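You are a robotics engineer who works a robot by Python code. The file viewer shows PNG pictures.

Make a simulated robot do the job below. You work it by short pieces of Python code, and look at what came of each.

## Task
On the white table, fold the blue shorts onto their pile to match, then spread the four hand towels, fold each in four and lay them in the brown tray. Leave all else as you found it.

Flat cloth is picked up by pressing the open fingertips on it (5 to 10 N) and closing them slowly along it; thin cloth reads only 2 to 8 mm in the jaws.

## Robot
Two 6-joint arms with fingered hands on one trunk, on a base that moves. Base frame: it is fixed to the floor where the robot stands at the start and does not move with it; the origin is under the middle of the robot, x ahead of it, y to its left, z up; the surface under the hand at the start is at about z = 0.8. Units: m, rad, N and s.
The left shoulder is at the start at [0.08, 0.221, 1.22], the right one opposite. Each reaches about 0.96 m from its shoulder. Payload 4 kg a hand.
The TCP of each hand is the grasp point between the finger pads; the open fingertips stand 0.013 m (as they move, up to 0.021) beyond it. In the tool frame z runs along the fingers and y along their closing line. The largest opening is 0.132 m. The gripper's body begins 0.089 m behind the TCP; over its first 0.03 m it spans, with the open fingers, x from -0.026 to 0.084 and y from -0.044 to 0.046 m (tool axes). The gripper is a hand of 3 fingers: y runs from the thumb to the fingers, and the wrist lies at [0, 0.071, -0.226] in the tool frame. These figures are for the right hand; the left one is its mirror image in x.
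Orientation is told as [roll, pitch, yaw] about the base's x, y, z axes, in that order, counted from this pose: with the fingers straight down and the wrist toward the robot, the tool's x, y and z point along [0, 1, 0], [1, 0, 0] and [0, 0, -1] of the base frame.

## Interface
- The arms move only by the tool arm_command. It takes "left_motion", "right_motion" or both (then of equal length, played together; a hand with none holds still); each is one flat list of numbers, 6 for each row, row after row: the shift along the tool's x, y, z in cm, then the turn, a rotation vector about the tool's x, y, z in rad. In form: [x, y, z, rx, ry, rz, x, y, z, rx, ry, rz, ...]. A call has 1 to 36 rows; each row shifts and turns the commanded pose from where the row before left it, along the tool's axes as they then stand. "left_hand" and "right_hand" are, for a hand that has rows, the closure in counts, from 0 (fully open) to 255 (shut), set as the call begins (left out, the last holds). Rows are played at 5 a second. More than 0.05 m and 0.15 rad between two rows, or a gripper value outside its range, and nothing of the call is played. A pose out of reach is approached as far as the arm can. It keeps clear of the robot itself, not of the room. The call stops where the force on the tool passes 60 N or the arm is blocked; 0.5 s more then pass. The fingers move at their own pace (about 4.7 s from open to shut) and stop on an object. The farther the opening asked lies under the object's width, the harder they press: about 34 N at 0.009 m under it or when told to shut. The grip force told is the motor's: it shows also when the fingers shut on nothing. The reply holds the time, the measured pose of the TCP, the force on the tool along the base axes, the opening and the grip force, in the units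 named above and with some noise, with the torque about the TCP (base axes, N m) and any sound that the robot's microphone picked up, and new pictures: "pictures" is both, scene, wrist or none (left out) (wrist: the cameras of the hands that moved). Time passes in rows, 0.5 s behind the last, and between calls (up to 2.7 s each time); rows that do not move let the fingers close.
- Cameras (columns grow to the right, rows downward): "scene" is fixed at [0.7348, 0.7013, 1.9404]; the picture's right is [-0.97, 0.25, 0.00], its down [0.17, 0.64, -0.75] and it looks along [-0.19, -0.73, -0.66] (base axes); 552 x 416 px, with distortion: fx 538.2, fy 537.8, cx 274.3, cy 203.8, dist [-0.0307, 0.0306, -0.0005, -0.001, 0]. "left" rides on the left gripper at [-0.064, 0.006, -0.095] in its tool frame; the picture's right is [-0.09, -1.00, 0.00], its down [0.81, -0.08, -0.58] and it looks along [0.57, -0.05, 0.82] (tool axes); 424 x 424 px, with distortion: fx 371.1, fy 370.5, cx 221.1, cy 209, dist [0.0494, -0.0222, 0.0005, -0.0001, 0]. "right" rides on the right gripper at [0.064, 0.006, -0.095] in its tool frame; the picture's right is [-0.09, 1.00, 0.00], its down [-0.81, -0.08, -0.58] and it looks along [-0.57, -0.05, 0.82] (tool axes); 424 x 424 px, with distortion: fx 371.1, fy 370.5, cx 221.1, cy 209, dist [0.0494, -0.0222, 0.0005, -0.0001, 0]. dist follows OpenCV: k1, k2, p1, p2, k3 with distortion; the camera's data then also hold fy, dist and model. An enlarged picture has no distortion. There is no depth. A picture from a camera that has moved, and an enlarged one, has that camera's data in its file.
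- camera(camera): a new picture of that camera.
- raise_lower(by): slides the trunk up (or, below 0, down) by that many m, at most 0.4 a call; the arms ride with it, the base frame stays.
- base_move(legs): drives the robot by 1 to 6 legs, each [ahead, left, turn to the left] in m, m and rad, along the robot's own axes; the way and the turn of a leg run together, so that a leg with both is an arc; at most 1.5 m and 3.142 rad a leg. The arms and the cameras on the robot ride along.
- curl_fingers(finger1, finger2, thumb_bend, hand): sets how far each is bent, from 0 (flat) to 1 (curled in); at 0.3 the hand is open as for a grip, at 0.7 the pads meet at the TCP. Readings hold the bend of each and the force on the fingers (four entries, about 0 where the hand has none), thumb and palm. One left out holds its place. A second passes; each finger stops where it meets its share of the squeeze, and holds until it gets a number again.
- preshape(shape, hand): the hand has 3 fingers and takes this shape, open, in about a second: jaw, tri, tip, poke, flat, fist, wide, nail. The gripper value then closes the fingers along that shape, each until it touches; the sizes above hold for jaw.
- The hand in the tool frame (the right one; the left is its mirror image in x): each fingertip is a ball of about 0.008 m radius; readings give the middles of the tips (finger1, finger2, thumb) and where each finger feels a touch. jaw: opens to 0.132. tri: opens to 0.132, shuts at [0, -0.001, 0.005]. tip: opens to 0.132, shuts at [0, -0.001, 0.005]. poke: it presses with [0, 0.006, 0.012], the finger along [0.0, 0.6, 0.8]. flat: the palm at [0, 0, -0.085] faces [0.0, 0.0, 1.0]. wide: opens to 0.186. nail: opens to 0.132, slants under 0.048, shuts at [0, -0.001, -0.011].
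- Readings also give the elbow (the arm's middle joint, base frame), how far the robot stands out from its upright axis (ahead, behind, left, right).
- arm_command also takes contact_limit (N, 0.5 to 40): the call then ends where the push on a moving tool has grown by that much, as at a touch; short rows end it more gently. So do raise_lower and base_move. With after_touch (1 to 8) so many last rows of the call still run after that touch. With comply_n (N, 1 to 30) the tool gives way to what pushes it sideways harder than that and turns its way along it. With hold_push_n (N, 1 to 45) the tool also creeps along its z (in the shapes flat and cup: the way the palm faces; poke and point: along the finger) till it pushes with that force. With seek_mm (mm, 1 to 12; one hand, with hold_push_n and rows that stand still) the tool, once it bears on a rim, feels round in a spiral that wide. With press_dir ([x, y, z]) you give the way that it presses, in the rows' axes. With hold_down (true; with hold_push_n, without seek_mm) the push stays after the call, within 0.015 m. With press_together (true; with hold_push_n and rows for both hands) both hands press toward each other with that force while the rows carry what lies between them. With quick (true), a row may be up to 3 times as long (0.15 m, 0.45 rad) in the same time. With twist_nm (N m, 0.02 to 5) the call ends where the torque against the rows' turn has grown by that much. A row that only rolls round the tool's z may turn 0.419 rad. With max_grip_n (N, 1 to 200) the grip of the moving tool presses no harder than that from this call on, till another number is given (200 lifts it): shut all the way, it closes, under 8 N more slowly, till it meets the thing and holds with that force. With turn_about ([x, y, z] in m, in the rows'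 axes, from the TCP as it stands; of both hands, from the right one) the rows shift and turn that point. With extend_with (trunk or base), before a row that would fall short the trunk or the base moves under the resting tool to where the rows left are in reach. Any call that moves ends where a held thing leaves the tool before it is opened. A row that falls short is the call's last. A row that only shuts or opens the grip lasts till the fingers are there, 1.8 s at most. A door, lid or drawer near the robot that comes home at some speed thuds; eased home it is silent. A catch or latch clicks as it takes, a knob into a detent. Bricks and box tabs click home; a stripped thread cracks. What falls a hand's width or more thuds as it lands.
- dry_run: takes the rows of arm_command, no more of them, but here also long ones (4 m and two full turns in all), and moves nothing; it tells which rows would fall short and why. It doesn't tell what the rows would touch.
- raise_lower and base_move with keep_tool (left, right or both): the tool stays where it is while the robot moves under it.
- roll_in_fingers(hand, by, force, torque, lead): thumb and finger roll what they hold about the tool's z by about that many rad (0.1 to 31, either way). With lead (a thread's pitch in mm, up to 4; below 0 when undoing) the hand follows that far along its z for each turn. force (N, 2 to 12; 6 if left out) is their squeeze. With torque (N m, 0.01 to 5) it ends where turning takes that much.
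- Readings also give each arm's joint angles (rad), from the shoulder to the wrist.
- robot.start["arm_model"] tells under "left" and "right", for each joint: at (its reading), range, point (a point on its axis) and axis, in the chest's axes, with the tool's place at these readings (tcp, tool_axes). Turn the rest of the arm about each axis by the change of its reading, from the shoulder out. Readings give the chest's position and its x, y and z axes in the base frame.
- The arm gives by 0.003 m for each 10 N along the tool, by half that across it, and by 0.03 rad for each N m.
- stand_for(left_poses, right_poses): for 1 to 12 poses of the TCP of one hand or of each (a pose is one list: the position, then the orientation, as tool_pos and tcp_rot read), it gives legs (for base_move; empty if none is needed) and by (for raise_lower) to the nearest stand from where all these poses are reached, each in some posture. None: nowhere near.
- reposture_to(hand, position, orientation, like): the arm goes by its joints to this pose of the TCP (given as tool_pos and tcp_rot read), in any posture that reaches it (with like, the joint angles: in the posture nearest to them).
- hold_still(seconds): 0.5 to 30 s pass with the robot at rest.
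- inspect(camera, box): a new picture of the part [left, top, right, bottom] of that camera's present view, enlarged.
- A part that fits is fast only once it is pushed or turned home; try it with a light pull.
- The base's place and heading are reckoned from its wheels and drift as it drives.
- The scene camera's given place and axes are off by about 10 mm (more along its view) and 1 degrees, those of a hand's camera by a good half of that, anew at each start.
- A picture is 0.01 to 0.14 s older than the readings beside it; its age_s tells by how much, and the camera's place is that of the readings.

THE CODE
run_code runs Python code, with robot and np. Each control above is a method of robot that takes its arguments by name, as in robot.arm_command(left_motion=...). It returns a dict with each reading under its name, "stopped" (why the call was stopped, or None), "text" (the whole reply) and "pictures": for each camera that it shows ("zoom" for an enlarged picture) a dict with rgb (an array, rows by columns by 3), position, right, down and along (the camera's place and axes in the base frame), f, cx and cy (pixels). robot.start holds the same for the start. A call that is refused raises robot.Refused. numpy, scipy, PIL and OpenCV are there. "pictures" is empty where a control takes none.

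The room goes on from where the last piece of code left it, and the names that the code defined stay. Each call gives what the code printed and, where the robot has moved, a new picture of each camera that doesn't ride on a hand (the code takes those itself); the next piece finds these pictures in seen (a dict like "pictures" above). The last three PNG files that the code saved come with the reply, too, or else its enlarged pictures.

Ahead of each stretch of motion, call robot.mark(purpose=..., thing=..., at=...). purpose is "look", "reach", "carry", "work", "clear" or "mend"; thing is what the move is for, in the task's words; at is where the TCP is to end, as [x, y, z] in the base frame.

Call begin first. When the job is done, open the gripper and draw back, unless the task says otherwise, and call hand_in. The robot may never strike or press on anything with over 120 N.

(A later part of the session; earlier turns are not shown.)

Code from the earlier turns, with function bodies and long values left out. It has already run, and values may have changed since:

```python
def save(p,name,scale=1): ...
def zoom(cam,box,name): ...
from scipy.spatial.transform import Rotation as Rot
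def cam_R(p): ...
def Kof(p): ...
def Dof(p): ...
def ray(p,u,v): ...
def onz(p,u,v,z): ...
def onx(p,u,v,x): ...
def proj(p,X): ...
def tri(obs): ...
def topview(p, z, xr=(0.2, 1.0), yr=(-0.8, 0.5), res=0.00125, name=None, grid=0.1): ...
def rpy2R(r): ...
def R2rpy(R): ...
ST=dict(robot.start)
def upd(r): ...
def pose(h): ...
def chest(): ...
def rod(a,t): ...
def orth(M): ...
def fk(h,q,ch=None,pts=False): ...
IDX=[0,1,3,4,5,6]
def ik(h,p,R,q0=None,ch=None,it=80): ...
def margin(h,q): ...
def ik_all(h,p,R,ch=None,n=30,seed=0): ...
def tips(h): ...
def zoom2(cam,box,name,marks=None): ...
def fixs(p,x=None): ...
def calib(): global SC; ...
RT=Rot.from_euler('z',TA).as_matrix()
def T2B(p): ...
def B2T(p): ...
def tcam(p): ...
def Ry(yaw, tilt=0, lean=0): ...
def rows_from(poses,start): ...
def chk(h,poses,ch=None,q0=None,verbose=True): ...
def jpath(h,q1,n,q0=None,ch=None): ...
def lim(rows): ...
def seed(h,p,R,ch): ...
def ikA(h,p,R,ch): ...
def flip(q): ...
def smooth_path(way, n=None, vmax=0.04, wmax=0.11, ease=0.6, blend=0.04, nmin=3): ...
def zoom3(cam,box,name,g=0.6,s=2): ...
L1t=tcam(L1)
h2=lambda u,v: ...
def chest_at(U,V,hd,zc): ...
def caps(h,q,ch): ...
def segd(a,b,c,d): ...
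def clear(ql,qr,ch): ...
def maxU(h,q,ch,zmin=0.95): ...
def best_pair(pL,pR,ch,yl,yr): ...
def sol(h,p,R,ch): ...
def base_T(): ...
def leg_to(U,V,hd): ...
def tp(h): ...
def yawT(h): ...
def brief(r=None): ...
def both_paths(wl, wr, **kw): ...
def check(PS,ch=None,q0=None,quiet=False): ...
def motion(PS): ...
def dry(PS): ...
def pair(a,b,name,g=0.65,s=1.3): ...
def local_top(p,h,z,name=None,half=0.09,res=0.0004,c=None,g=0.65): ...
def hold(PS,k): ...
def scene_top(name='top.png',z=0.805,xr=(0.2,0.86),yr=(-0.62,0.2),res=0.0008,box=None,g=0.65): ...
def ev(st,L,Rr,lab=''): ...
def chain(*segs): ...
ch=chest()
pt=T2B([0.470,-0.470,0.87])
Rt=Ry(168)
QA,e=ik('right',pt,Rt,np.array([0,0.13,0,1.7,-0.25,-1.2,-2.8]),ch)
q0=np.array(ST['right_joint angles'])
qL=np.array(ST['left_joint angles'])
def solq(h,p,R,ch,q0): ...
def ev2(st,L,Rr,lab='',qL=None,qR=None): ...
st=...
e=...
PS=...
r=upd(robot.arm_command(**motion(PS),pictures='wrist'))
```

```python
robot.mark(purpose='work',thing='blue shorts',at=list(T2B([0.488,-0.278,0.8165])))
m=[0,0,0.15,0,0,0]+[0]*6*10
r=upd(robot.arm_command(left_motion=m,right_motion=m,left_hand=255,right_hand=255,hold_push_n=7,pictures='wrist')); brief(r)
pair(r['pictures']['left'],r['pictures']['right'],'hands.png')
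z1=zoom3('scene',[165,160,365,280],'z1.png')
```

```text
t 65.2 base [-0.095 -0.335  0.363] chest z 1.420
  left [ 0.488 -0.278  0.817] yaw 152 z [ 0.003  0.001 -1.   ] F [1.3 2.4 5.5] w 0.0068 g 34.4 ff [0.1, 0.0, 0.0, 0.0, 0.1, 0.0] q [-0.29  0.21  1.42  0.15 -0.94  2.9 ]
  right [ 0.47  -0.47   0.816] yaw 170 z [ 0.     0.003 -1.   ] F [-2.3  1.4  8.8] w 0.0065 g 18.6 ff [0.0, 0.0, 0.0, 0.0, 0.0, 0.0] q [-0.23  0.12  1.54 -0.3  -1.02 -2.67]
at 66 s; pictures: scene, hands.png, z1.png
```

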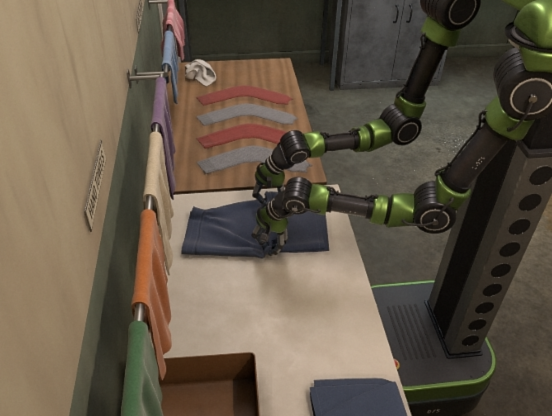

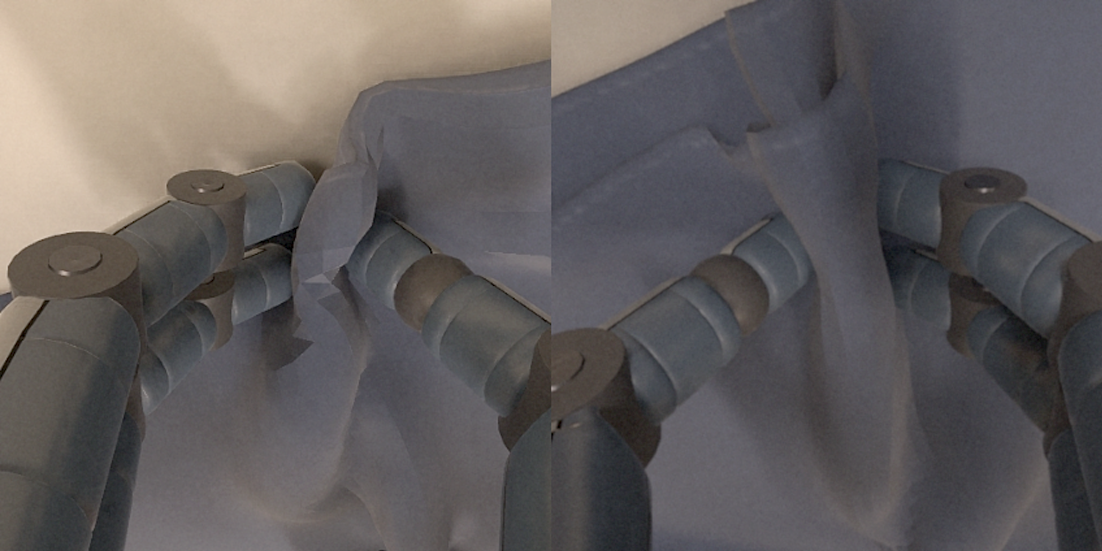

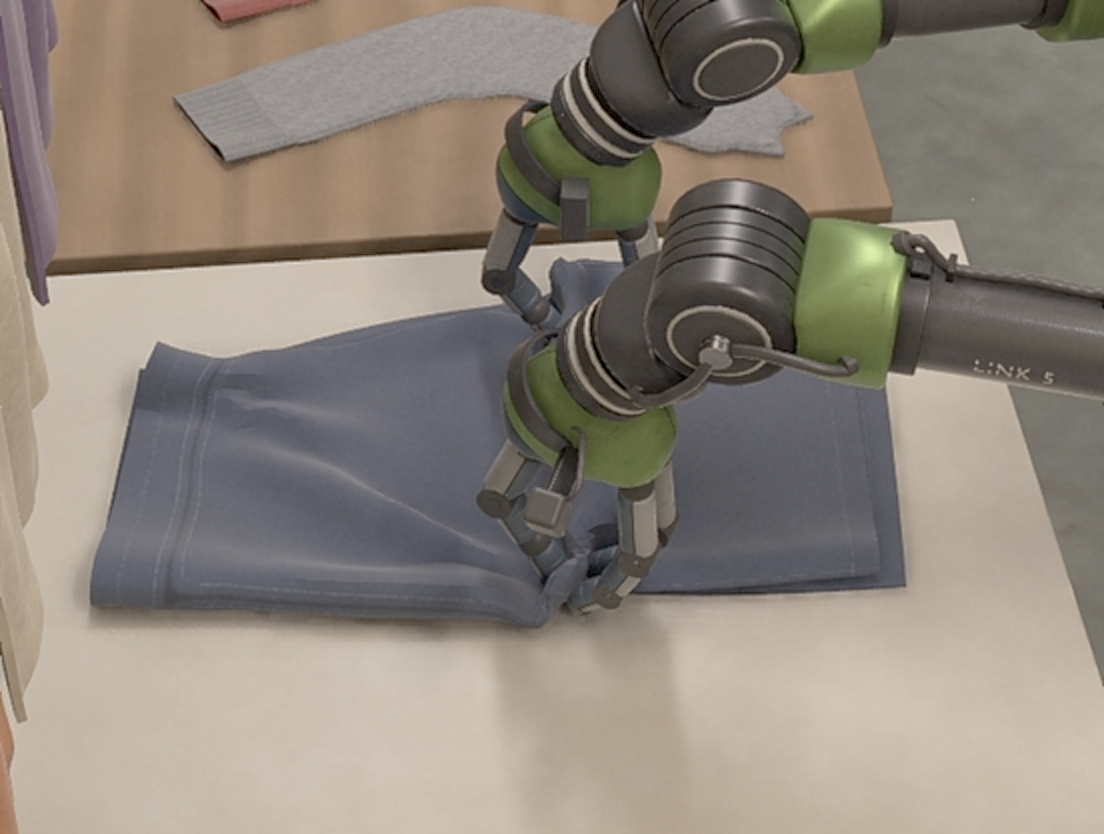

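```python
PS=chain(([([0.488,-0.278,0.90],Ry(151)),([0.50,-0.268,1.115],Ry(146,0,10))],[([0.472,-0.470,0.90],Ry(170)),([0.50,-0.461,1.115],Ry(168,0,10))],dict(vmax=0.024,ease=0.9)))
q=check(PS)
robot.mark(purpose='carry',thing='blue shorts',at=list(T2B([0.50,-0.268,1.115])))
r=upd(robot.arm_command(**motion(PS),pictures='wrist')); brief(r)
pair(r['pictures']['left'],r['pictures']['right'],'hands.png')
z1=zoom3('scene',[165,100,365,280],'z1.png')
```

```text
left n 17 err 0.0001 margin 0.10 dq 0.06 maxU 0.544 elbow 1.06 [-0.216  0.409  2.017  0.288 -1.591  2.896]
right n 17 err 0.0002 margin 0.17 dq 0.06 maxU 0.537 elbow 1.05 [-0.277  0.387  2.053 -0.368 -1.628 -2.833]
clearance min 0.059 at 3, end 0.076
t 69.7 base [-0.095 -0.335  0.363] chest z 1.420
  left [ 0.501 -0.268  1.113] yaw 146 z [ 0.138 -0.1   -0.985] F [1.5 3.6 0. ] w 0.0072 g 33.9 ff [0.0, 0.0, 0.0, 0.0, 0.0, 0.0] q [-0.22  0.4   2.03  0.3  -1.6   2.9 ]
  right [ 0.5   -0.46   1.111] yaw 168 z [ 0.165 -0.043 -0.985] F [-0.5 -0.3 -1.6] w 0.0084 g 33.4 ff [0.1, 0.1, 0.0, 0.0, 0.1, 0.0] q [-0.29  0.38  2.06 -0.38 -1.63 -2.83]
at 70 s; pictures: scene, hands.png, z1.png
```

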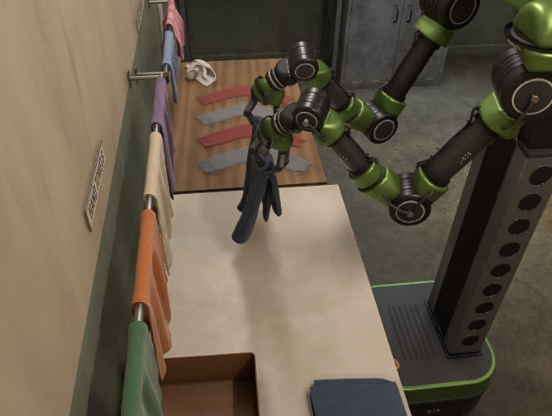

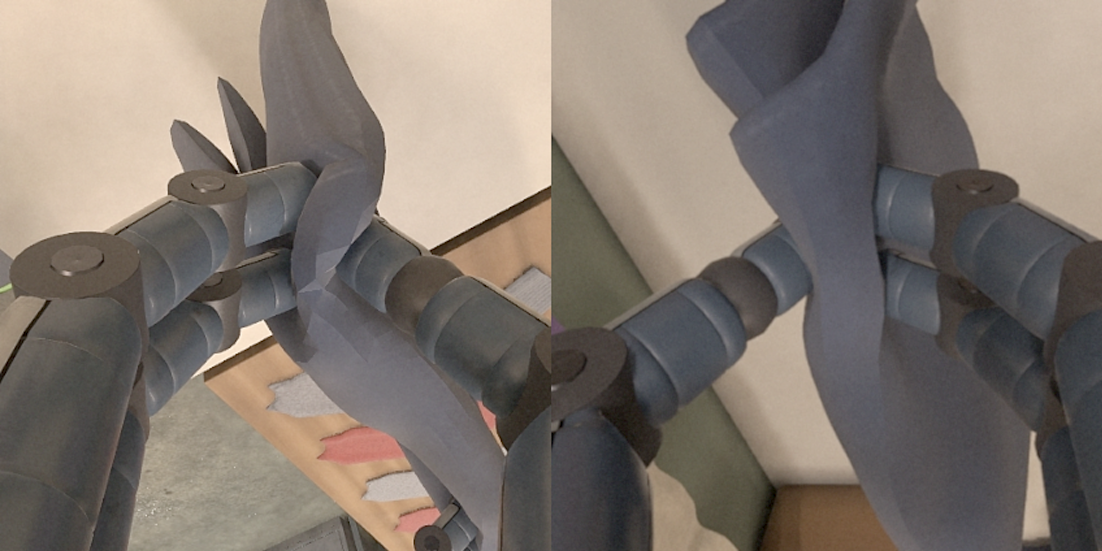

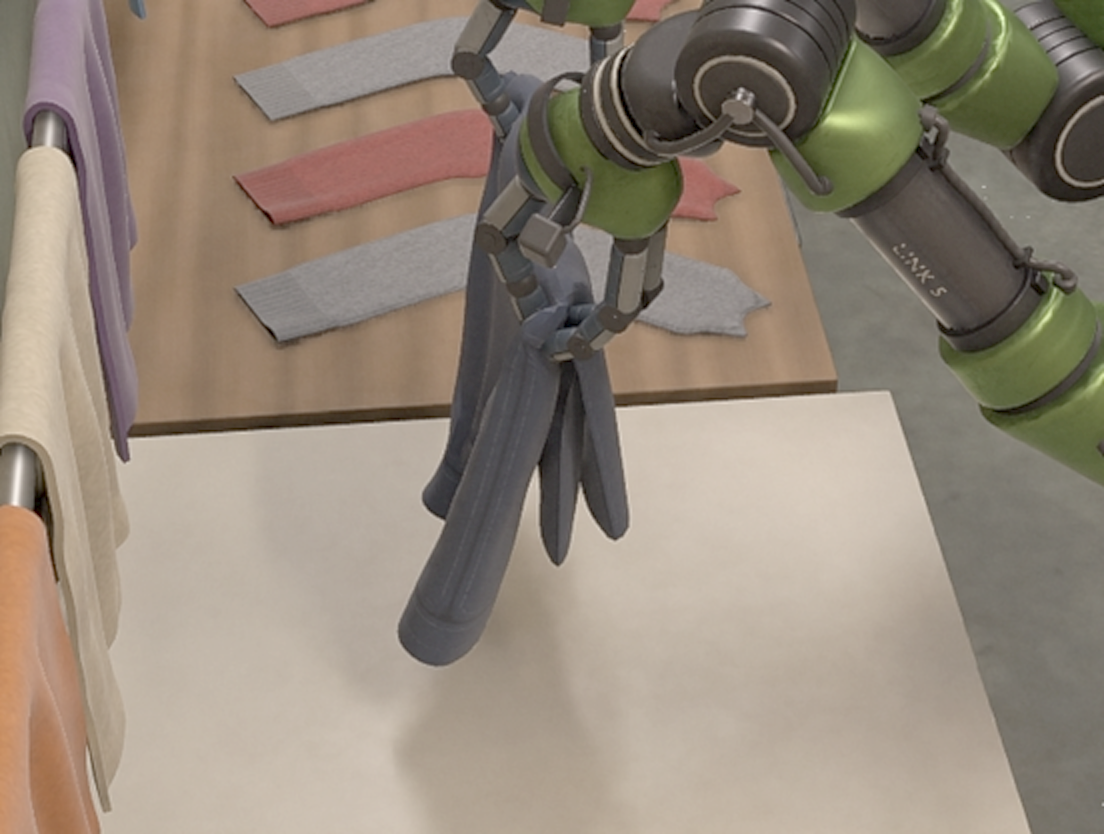

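```python
def ony(p,u,v,y):
    d=ray(p,u,v); o=np.array(p['position'],float); return o+d*(y-o[1])/d[1]
zt=tcam(z1)
for nm,uv,y in [('waist',(437,660),-0.245),('leg1',(557,563),-0.26),('leg2',(617,538),-0.26)]: print(nm,ony(zt,*h2(*uv),y))
def Rl(yaw,lean,tilt=0):
    # yaw about the vertical, then lean the fingers toward the wall (about the table's V axis)
    return RT@Rot.from_euler('y',-lean,degrees=True).as_matrix()@RT.T@Ry(yaw,tilt)
PS=chain(([([0.51,-0.087,1.125],Rl(153,38))],[([0.51,-0.280,1.125],Rl(174,38))],dict(vmax=0.022,ease=0.9)))
q=check(PS); dry(PS)
c=chest_at(-0.15,0.18,0,1.42); qq=dict(q)
for U,z,ln in [(0.455,1.125,38),(0.44,1.02,40),(0.36,0.93,42),(0.275,0.865,42)]:
    a,ma=solq('left',[U,0.428,z],Rl(153,ln),c,qq['left']); b,mb=solq('right',[U,0.235,z],Rl(174,ln),c,qq['right']); qq={'left':a,'right':b}
    print(U,z,'%.2f %.2f %.3f'%(ma,mb,clear(a,b,c)),a[IDX],b[IDX],B2T(fk('left',a,c,True)[2][[3,5]]).round(2).tolist(),B2T(fk('right',b,c,True)[2][[3,5]]).round(2).tolist())
```

```text
waist [ 0.582 -0.245  0.882]
leg1 [ 0.509 -0.26   0.941]
leg2 [ 0.474 -0.26   0.958]
left n 11 err 0.0001 margin 0.12 dq 0.07 maxU 0.544 elbow 1.05 [ 0.174  0.091  2.263  0.521 -1.126  2.475]
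right n 11 err 0.0001 margin 0.18 dq 0.07 maxU 0.538 elbow 1.07 [-0.71   0.297  1.96  -0.851 -1.155 -2.438]
clearance min 0.069 at 7, end 0.069
dry: ['every row is in reach']
0.455 1.125 0.32 0.56 0.069 [ 0.171  0.096  2.25   0.517 -1.12   2.476] [-0.702  0.301  1.948 -0.844 -1.146 -2.438] [[0.0, 0.41, 1.05], [0.27, 0.46, 1.26]] [[0.04, 0.05, 1.07], [0.26, 0.24, 1.26]]
0.44 1.02 0.46 0.76 0.082 [ 0.182 -0.106  2.106  0.682 -0.807  2.21 ] [-0.733  0.143  1.809 -1.033 -0.966 -2.128] [[-0.07, 0.4, 1.04], [0.25, 0.46, 1.15]] [[-0.0, 0.02, 1.05], [0.24, 0.24, 1.15]]
0.36 0.93 0.52 0.82 0.103 [ 0.246 -0.375  2.049  1.078 -0.619  1.725] [-0.889 -0.047  1.746 -1.31  -0.992 -1.752] [[-0.17, 0.38, 1.06], [0.16, 0.46, 1.06]] [[-0.06, -0.02, 1.04], [0.16, 0.24, 1.05]]
0.275 0.865 0.58 0.77 0.103 [ 0.375 -0.57   1.974  1.474 -0.666  1.23 ] [-1.099 -0.158  1.667 -1.439 -1.163 -1.495] [[-0.23, 0.34, 1.08], [0.08, 0.46, 0.99]] [[-0.08, -0.06, 1.04], [0.07, 0.24, 0.99]]
at 73 s; pictures: scene
```

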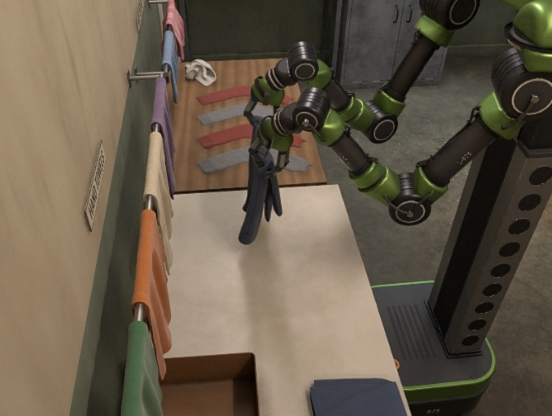

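```python
robot.mark(purpose='carry',thing='blue shorts',at=list(T2B([0.51,-0.087,1.125])))
r=upd(robot.arm_command(**motion(PS),pictures='wrist')); brief(r)
z1=zoom3('scene',[165,130,385,330],'z1.png')
pair(robot.camera(camera='left')['pictures']['left'],robot.camera(camera='right')['pictures']['right'],'hands.png')
```

```text
t 76.4 base [-0.095 -0.335  0.363] chest z 1.420
  left [ 0.51  -0.087  1.125] yaw 147 z [ 0.619  0.005 -0.786] F [2.3 3.3 1.6] w 0.0076 g 34.3 ff [0.0, 0.0, 0.0, 0.0, 0.0, 0.0] q [ 0.17  0.09  2.27  0.52 -1.12  2.47]
  right [ 0.511 -0.28   1.125] yaw 173 z [ 0.619  0.002 -0.786] F [ 0.6 -0.3 -1.6] w 0.0084 g 33.8 ff [0.0, 0.1, 0.0, 0.0, 0.1, 0.0] q [-0.71  0.29  1.97 -0.85 -1.15 -2.44]
at 77 s; pictures: scene, z1.png, hands.png
```

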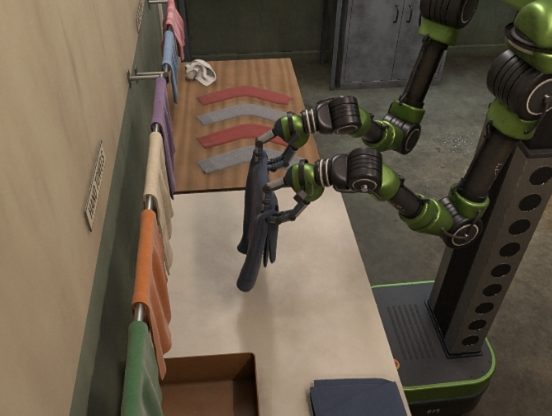

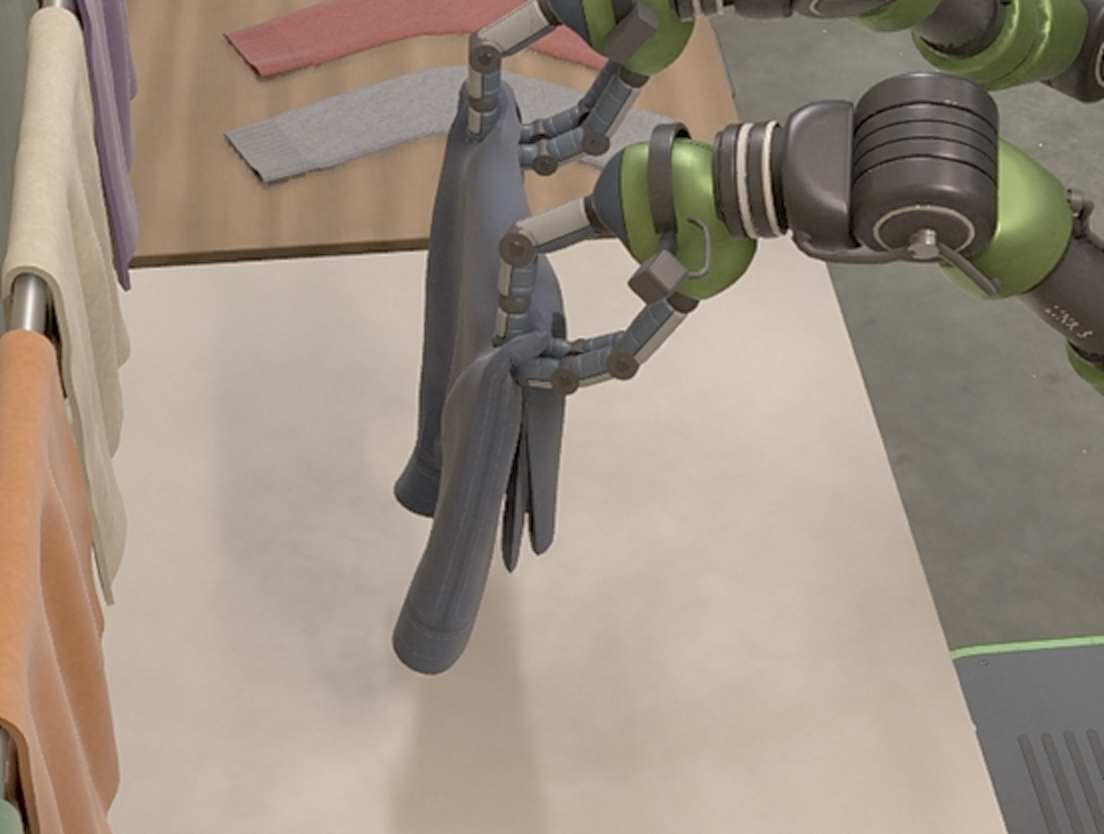

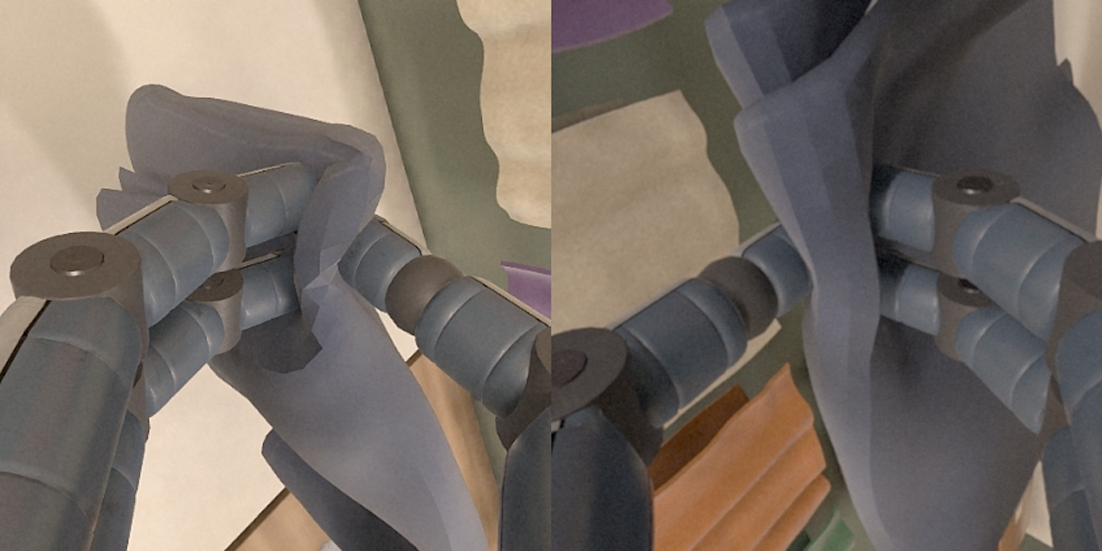

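```python
Lb=robot.camera(camera='left')['pictures']['left']; Rb=robot.camera(camera='right')['pictures']['right']
z1=zoom3('scene',[165,130,385,330],'z1.png'); zt=tcam(z1)
print('waist L',tri([(zt,*h2(425,668)),(tcam(Lb),140/1.3,92/1.3)]))
print('leg1',tri([(zt,*h2(511,570)),(tcam(Lb),120/1.3,168/1.3)]))
print('leg2',tri([(zt,*h2(540,553)),(tcam(Lb),100/1.3,190/1.3)]))
for nm,uv,y in [('waist',(425,668),-0.065),('leg1',(511,570),-0.08),('leg2',(540,553),-0.08),('waistR',(410,512),-0.25)]: print(nm,ony(zt,*h2(*uv),y))
```

```text
waist L (array([ 0.58 , -0.071,  0.883]), [array([1.7, 0.8]), array([2.9, 0. ])])
leg1 (array([ 0.528, -0.09 ,  0.946]), [array([0.5, 0.1]), array([ 1. , -0.1])])
leg2 (array([ 0.51 , -0.091,  0.958]), [array([0.3, 0. ]), array([ 0.7, -0.1])])
waist [ 0.583 -0.065  0.893]
leg1 [ 0.529 -0.08   0.958]
leg2 [ 0.512 -0.08   0.971]
waistR [ 0.581 -0.25   0.835]
at 77 s; pictures: z1.png
```

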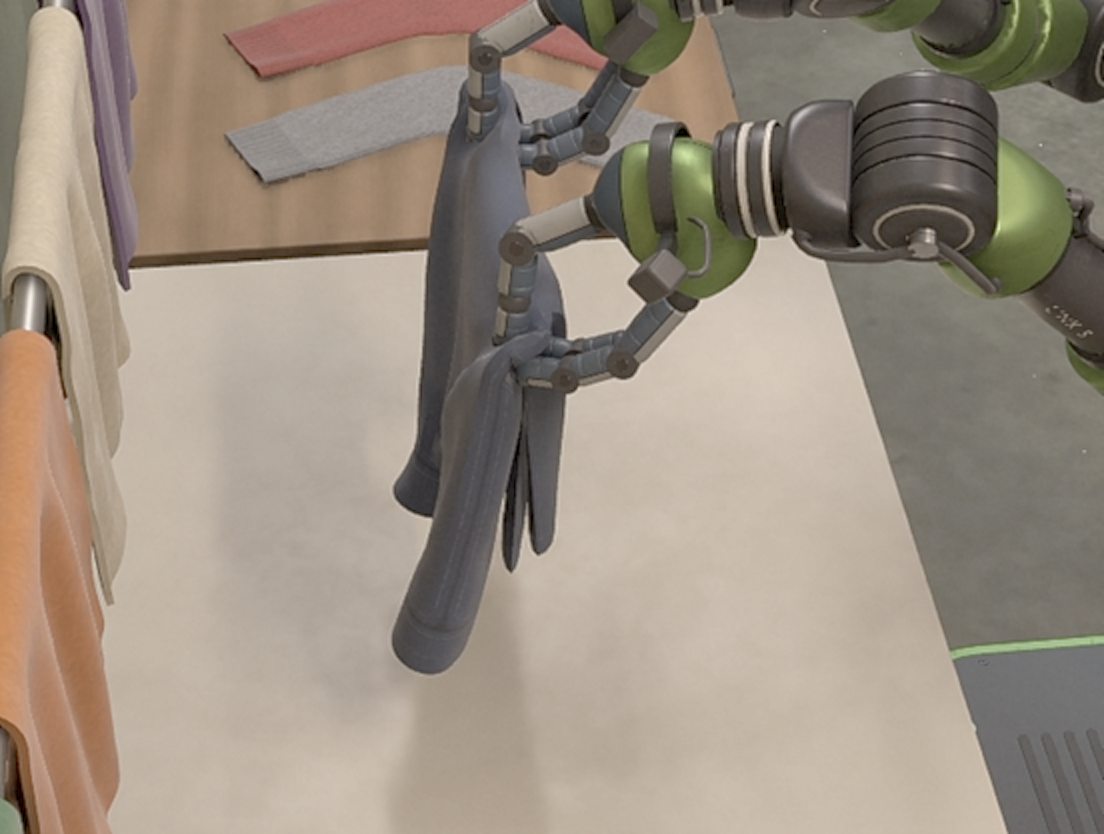

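```python
robot.mark(purpose='carry',thing='blue shorts',at=list(T2B([0.455,0.42,1.125])))
r=upd(robot.base_move(legs=[leg_to(-0.148,0.172,0)])); brief(r)
La=robot.camera(camera='left')['pictures']['left']; Ra=robot.camera(camera='right')['pictures']['right']
pair(La,Ra,'hands.png')
z1=zoom2('scene',[200,260,430,416],'z1.png',np.r_[tips('left'),tips('right')])
```

```text
t 80.2 base [-0.15   0.185 -0.095] chest z 1.420
  left [0.457 0.43  1.126] yaw 147 z [ 0.62   0.004 -0.785] F [2.  3.6 1.7] w 0.0076 g 33.5 ff [0.0, 0.0, 0.1, 0.1, 0.0, 0.0] q [ 0.17  0.09  2.27  0.52 -1.12  2.47]
  right [0.457 0.236 1.125] yaw 172 z [ 0.619  0.002 -0.785] F [ 0.5  0.5 -1.5] w 0.0084 g 34.3 ff [0.0, 0.0, 0.0, 0.0, 0.1, 0.1] q [-0.71  0.29  1.97 -0.85 -1.15 -2.44]
at 81 s; pictures: scene, hands.png, z1.png
```

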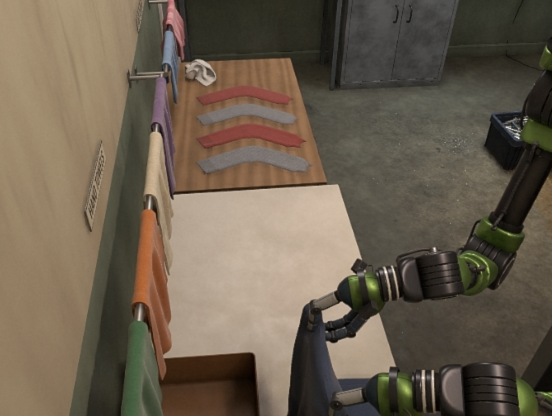

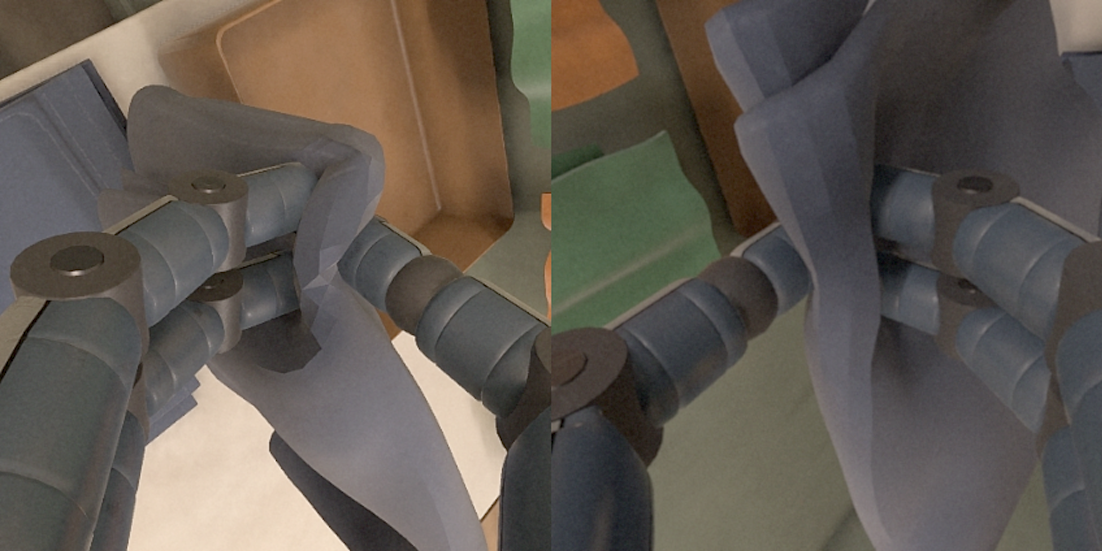

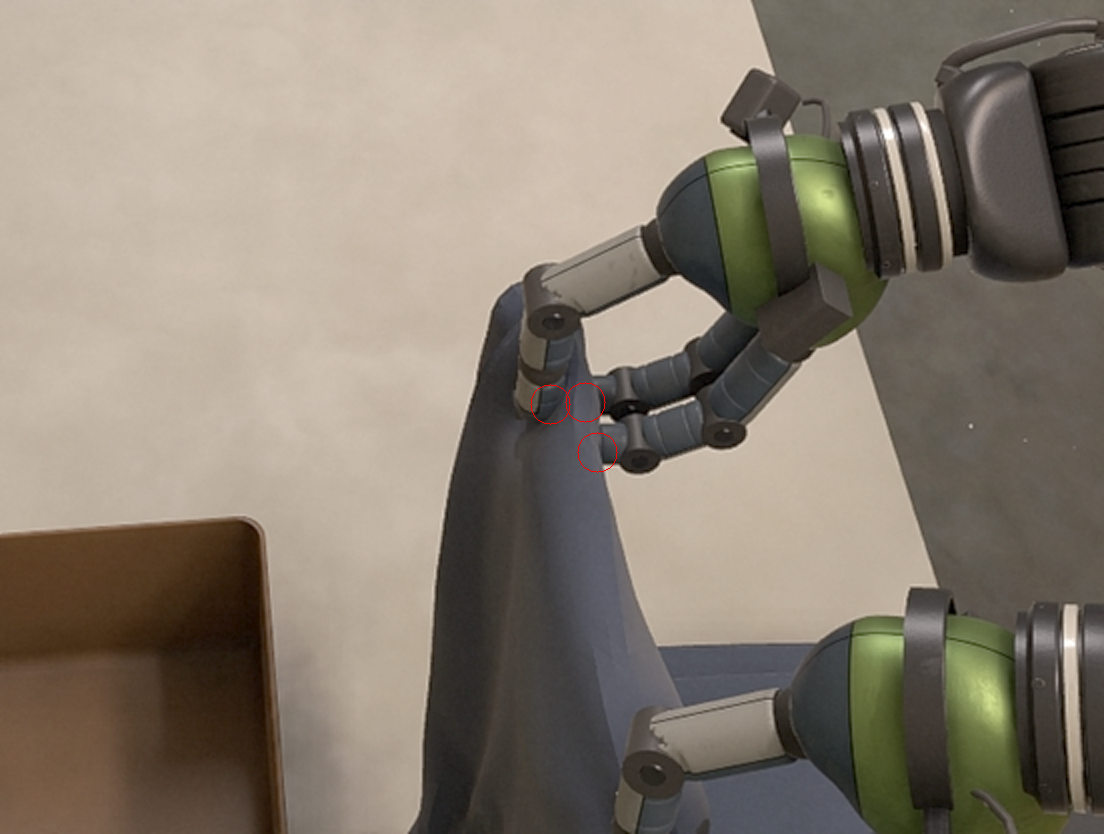

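```python
z2=zoom3('left',[20,10,150,140],'z2.png')
print('top corner',tri([(L1t,*h2(121,249)),(tcam(La),82/1.3,62/1.3)]))
print('tray corner',tri([(L1t,*h2(148,93)),(tcam(La),220/1.3,33/1.3)]))
print('hem corner top',tri([(L1t,*h2(535,548)),(tcam(La),201/1.3,384/1.3)]),'low',tri([(L1t,*h2(555,578)),(tcam(La),199/1.3,401/1.3)]))
for z in [0.815,0.825,0.835]: print(z,onz(L1t,*h2(121,249),z),onz(tcam(La),82/1.3,62/1.3,z),onz(L1t,*h2(100,748),z))
```

```text
top corner (array([0.518, 0.473, 0.821]), [array([-0. , -0.6]), array([-0.5,  0.6])])
tray corner (array([0.586, 0.457, 0.904]), [array([-0. , -0.3]), array([-0.2,  0.2])])
hem corner top (array([0.454, 0.179, 0.816]), [array([-0.1,  1.2]), array([ 0.6, -1. ])]) low (array([0.442, 0.159, 0.81 ]), [array([-0. ,  0.6]), array([ 0.2, -0.5])])
0.815 [0.518 0.476 0.815] [0.52  0.474 0.815] [0.247 0.367 0.815]
0.825 [0.517 0.472 0.825] [0.518 0.474 0.825] [0.253 0.365 0.825]
0.835 [0.517 0.467 0.835] [0.515 0.474 0.835] [0.259 0.363 0.835]
at 82 s; pictures: z2.png
```

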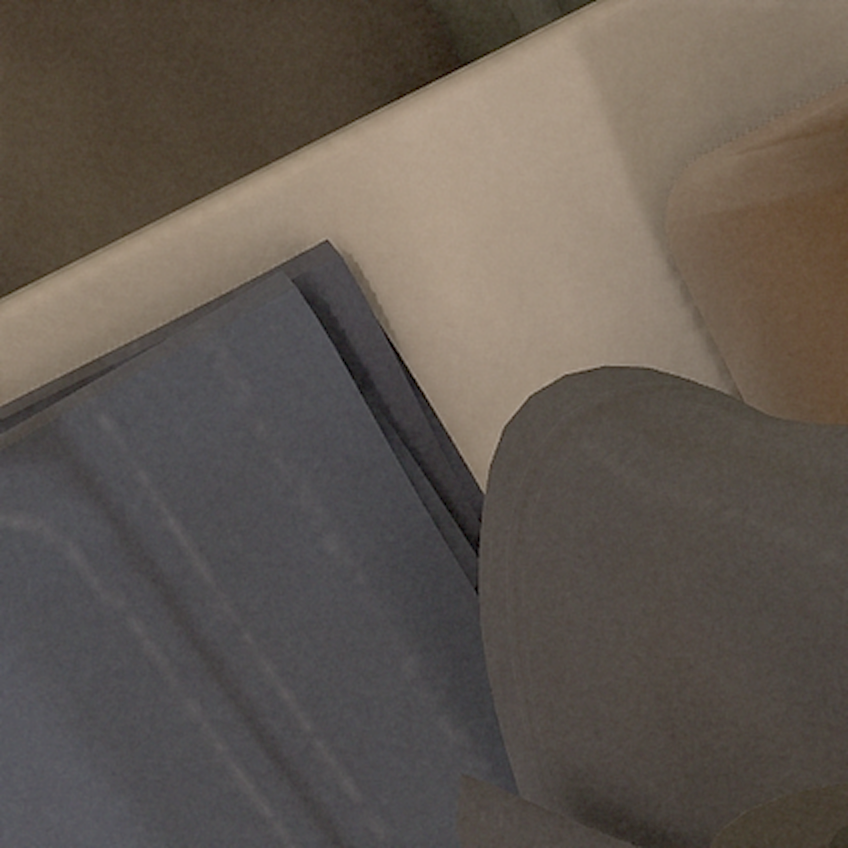

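```python
W=[(0.484,1.072,38),(0.466,1.027,38),(0.395,0.982,39),(0.338,0.93,40),(0.293,0.882,40),(0.271,0.857,40)]
PS=chain(([([u,0.441,z],Rl(154,ln)) for u,z,ln in W],[([u,0.248,z],Rl(175,ln)) for u,z,ln in W],dict(vmax=0.0135,ease=0.4,blend=0.012)))
q=check(PS); dry(PS)
robot.mark(purpose='carry',thing='blue shorts',at=list(T2B([0.271,0.441,0.857])))
r=upd(robot.arm_command(**motion(PS),pictures='wrist')); brief(r)
La=r['pictures']['left'];Ra=r['pictures']['right']
pair(La,Ra,'hands.png')
z1=zoom3('scene',[260,320,430,416],'z1.png')
```

```text
left n 32 err 0.0002 margin 0.32 dq 0.06 maxU 0.509 elbow 1.04 [ 0.435 -0.571  1.973  1.433 -0.716  1.27 ]
right n 32 err 0.0002 margin 0.58 dq 0.04 maxU 0.509 elbow 1.04 [-1.124 -0.143  1.653 -1.405 -1.177 -1.521]
clearance min 0.070 at 0, end 0.101
dry: ["left hand would fall short: row 22, 23, 24, 25, 26, 27, 28, 29, 30, 31, 32 (row 22: the arm would meet the robot's body; short by 0.012 m and 0.0 rad; the last pose is in reach with the trunk moved by 0.15 m; with extend_with the robot looks for a place from which the rows are in reach)"]
  > left hand out of reach, approached as far as the arm can: row 22 (row 22: the arm would meet the robot's body; short by 0.012 m and 0.0 rad)
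t 87.3 base [-0.15   0.185 -0.095] chest z 1.420
  left [0.349 0.442 0.94 ] yaw 148 z [ 0.639 -0.005 -0.769] F [2.  4.5 1.8] w 0.0076 g 34.1 ff [0.0, 0.1, 0.0, 0.0, 0.0, 0.1] q [ 0.3  -0.4   2.12  1.02 -0.7   1.81]
  right [0.34  0.25  0.932] yaw 174 z [ 0.641  0.004 -0.767] F [ 1.2 -0.3 -0.5] w 0.0084 g 34.1 ff [0.1, 0.1, 0.0, 0.0, 0.0, 0.0] q [-0.95 -0.06  1.8  -1.27 -1.05 -1.8 ]
at 88 s; pictures: scene, hands.png, z1.png
```

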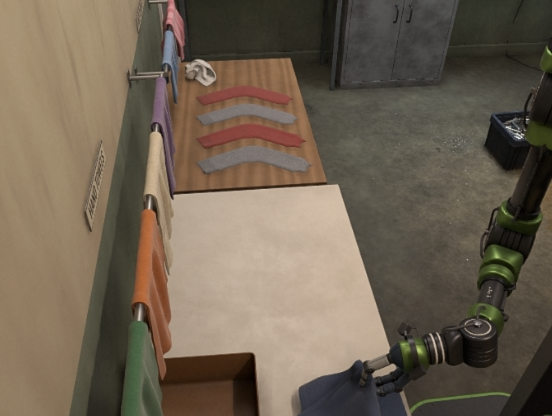

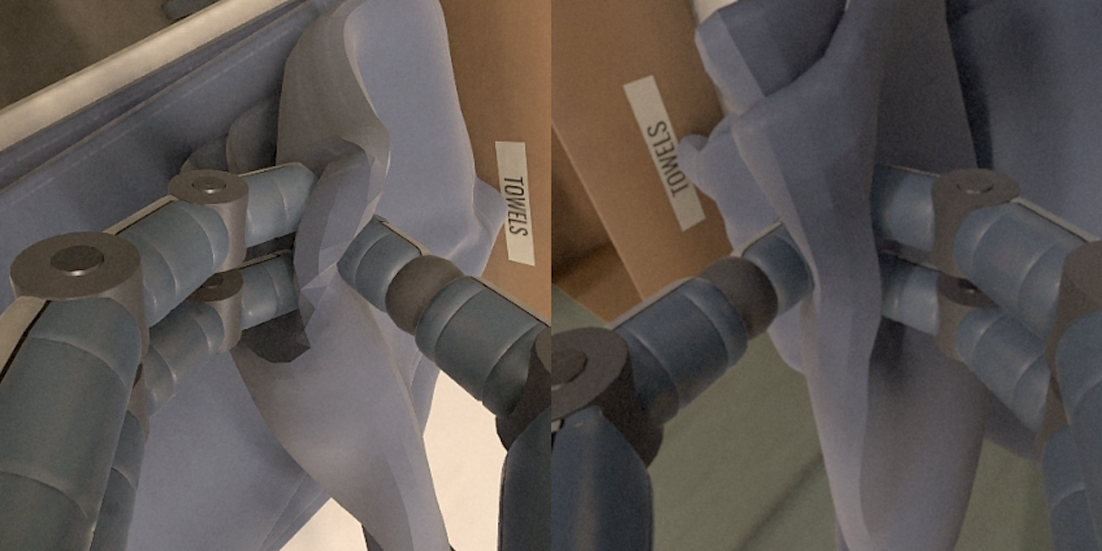

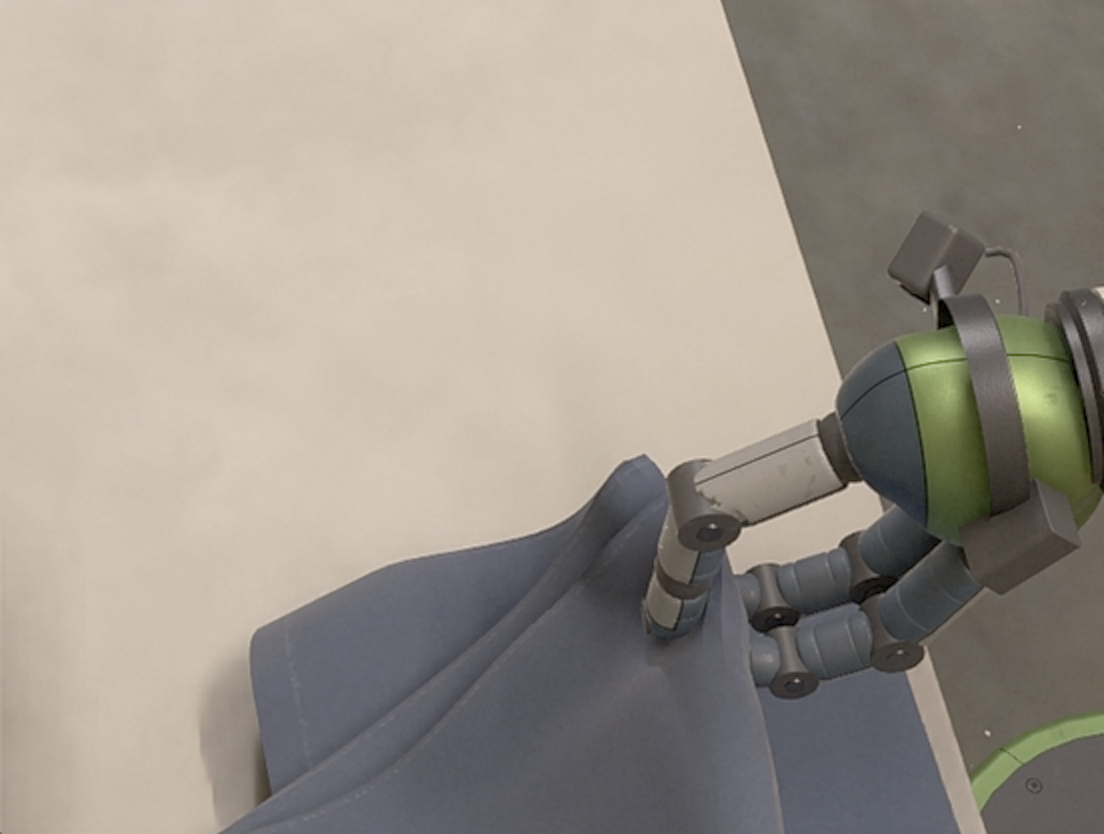

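```python
def dry(PS):
    r=robot.dry_run(**motion(PS)); t=[l for l in r['text'].split('\n') if 'fingertips at' not in l]; ok=any('every row is in reach' in l for l in t)
    if not ok: print('dry:',t)
    return ok
z2=zoom3('left',[100,0,330,230],'z2.png')
for yl,ll in [(154,20),(165,25),(165,15),(170,30)]:
    PS=chain(([([0.30,0.441,0.888],Rl((154+yl)/2,(40+ll)/2-4)),([0.271,0.438,0.855],Rl(yl,ll))],[([0.293,0.248,0.882],Rl(175,40)),([0.271,0.246,0.857],Rl(175,40))],dict(vmax=0.0135,ease=0.6,blend=0.012)))
    print(yl,ll); q=check(PS); print(dry(PS))
```

```text
154 20
left n 11 err 0.0002 margin 0.45 dq 0.04 maxU 0.373 elbow 1.06 [ 0.301 -0.455  2.074  0.739 -0.854  2.054]
right n 11 err 0.0002 margin 0.75 dq 0.03 maxU 0.364 elbow 1.04 [-1.115 -0.149  1.658 -1.404 -1.169 -1.521]
clearance min 0.098 at 10, end 0.098
dry: ["left hand would fall short: row 2, 3, 4, 5, 6, 7, 8, 9, 10, 11 (row 2: the arm would meet the robot's body; short by 0.006 m and 0.017 rad; the last pose is in reach with the trunk moved by -0.15 m; with extend_with the robot looks for a place from which the rows are in reach)"]
False
165 25
left n 11 err 0.0002 margin 0.45 dq 0.05 maxU 0.373 elbow 1.06 [ 0.269 -0.514  2.067  0.758 -0.615  2.152]
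right n 11 err 0.0002 margin 0.75 dq 0.03 maxU 0.364 elbow 1.04 [-1.115 -0.149  1.658 -1.404 -1.169 -1.521]
clearance min 0.092 at 10, end 0.092
dry: ["left hand would fall short: row 2, 3, 4, 5, 6, 7, 8, 9, 10, 11 (row 2: the arm would meet the robot's body; short by 0.006 m and 0.017 rad; the last pose is in reach with the trunk moved by 0.15 m; with extend_with the robot looks for a place from which the rows are in reach)"]
False
165 15
left n 11 err 0.0001 margin 0.44 dq 0.07 maxU 0.373 elbow 1.06 [ 0.229 -0.431  2.089  0.491 -0.816  2.444]
right n 11 err 0.0002 margin 0.75 dq 0.03 maxU 0.364 elbow 1.04 [-1.115 -0.149  1.658 -1.404 -1.169 -1.521]
clearance min 0.092 at 10, end 0.092
True
170 30
left n 11 err 0.0002 margin 0.45 dq 0.04 maxU 0.373 elbow 1.06 [ 0.26  -0.554  2.044  0.898 -0.461  2.066]
right n 11 err 0.0002 margin 0.75 dq 0.03 maxU 0.364 elbow 1.04 [-1.115 -0.149  1.658 -1.404 -1.169 -1.521]
clearance min 0.085 at 10, end 0.085
dry: ["left hand would fall short: row 2, 3, 4, 5, 6, 7, 8, 9, 10, 11 (row 2: the arm would meet the robot's body; short by 0.008 m and 0.017 rad; the last pose is in reach with the trunk moved by 0.15 m; with extend_with the robot looks for a place from which the rows are in reach)"]
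False
at 88 s; pictures: scene, z2.png
```

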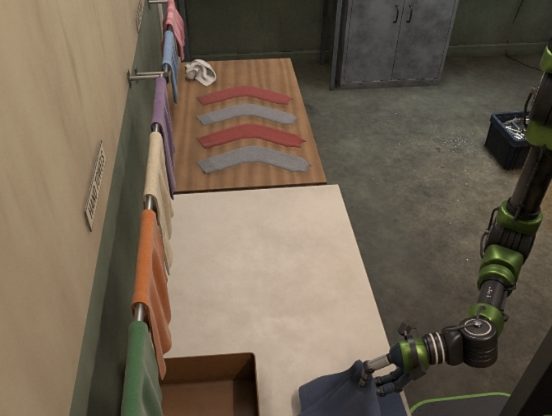

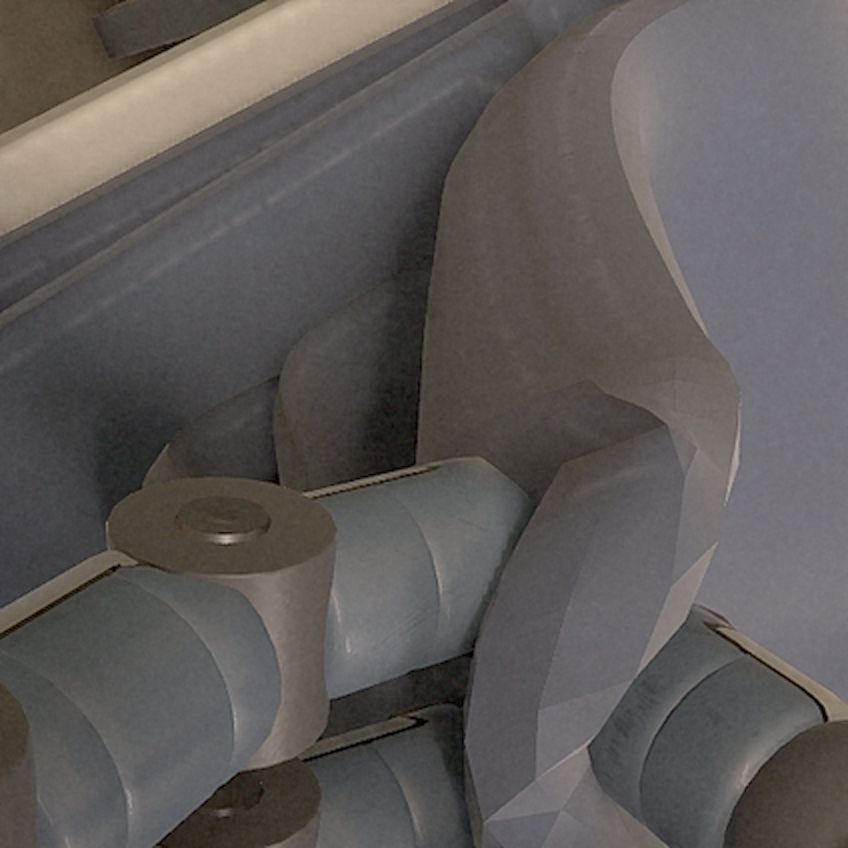

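```python
yl,ll=165,15
PS=chain(([([0.30,0.441,0.888],Rl((154+yl)/2,(40+ll)/2-4)),([0.269,0.438,0.852],Rl(yl,ll))],[([0.293,0.248,0.882],Rl(175,40)),([0.271,0.246,0.857],Rl(175,40))],dict(vmax=0.0135,ease=0.6,blend=0.012)))
def go(PS,purpose,thing,show=True,**kw):
    h=kw.pop('lead',None) or next(iter(PS))
    if not dry(PS): raise RuntimeError('dry run failed')
    robot.mark(purpose=purpose,thing=thing,at=[float(x) for x in PS[h][-1][0]])
    r=upd(robot.arm_command(**motion(PS),**kw)); brief(r)
    if show: hands()
    return r
def hands(name='hands.png'):
    global La,Ra
    La=robot.camera(camera='left')['pictures']['left']; Ra=robot.camera(camera='right')['pictures']['right']; pair(La,Ra,name)
r=go(PS,'carry','blue shorts')
z1=zoom3('scene',[260,320,430,416],'z1.png')
```

```text
t 90.4 base [-0.15   0.185 -0.095] chest z 1.420
  left [0.269 0.438 0.853] yaw 164 z [ 0.261  0.005 -0.965] F [2.4 2.4 3.8] w 0.0076 g 34.5 ff [0.0, 0.0, 0.1, 0.0, 0.0, 0.1] q [ 0.24 -0.44  2.09  0.5  -0.81  2.42]
  right [0.271 0.246 0.857] yaw 173 z [ 0.643 -0.003 -0.766] F [ 2.3  0.2 -0.6] w 0.0084 g 33.9 ff [0.0, 0.0, 0.0, 0.1, 0.0, 0.0] q [-1.12 -0.15  1.66 -1.4  -1.18 -1.52]
at 90 s; pictures: scene, hands.png, z1.png
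```

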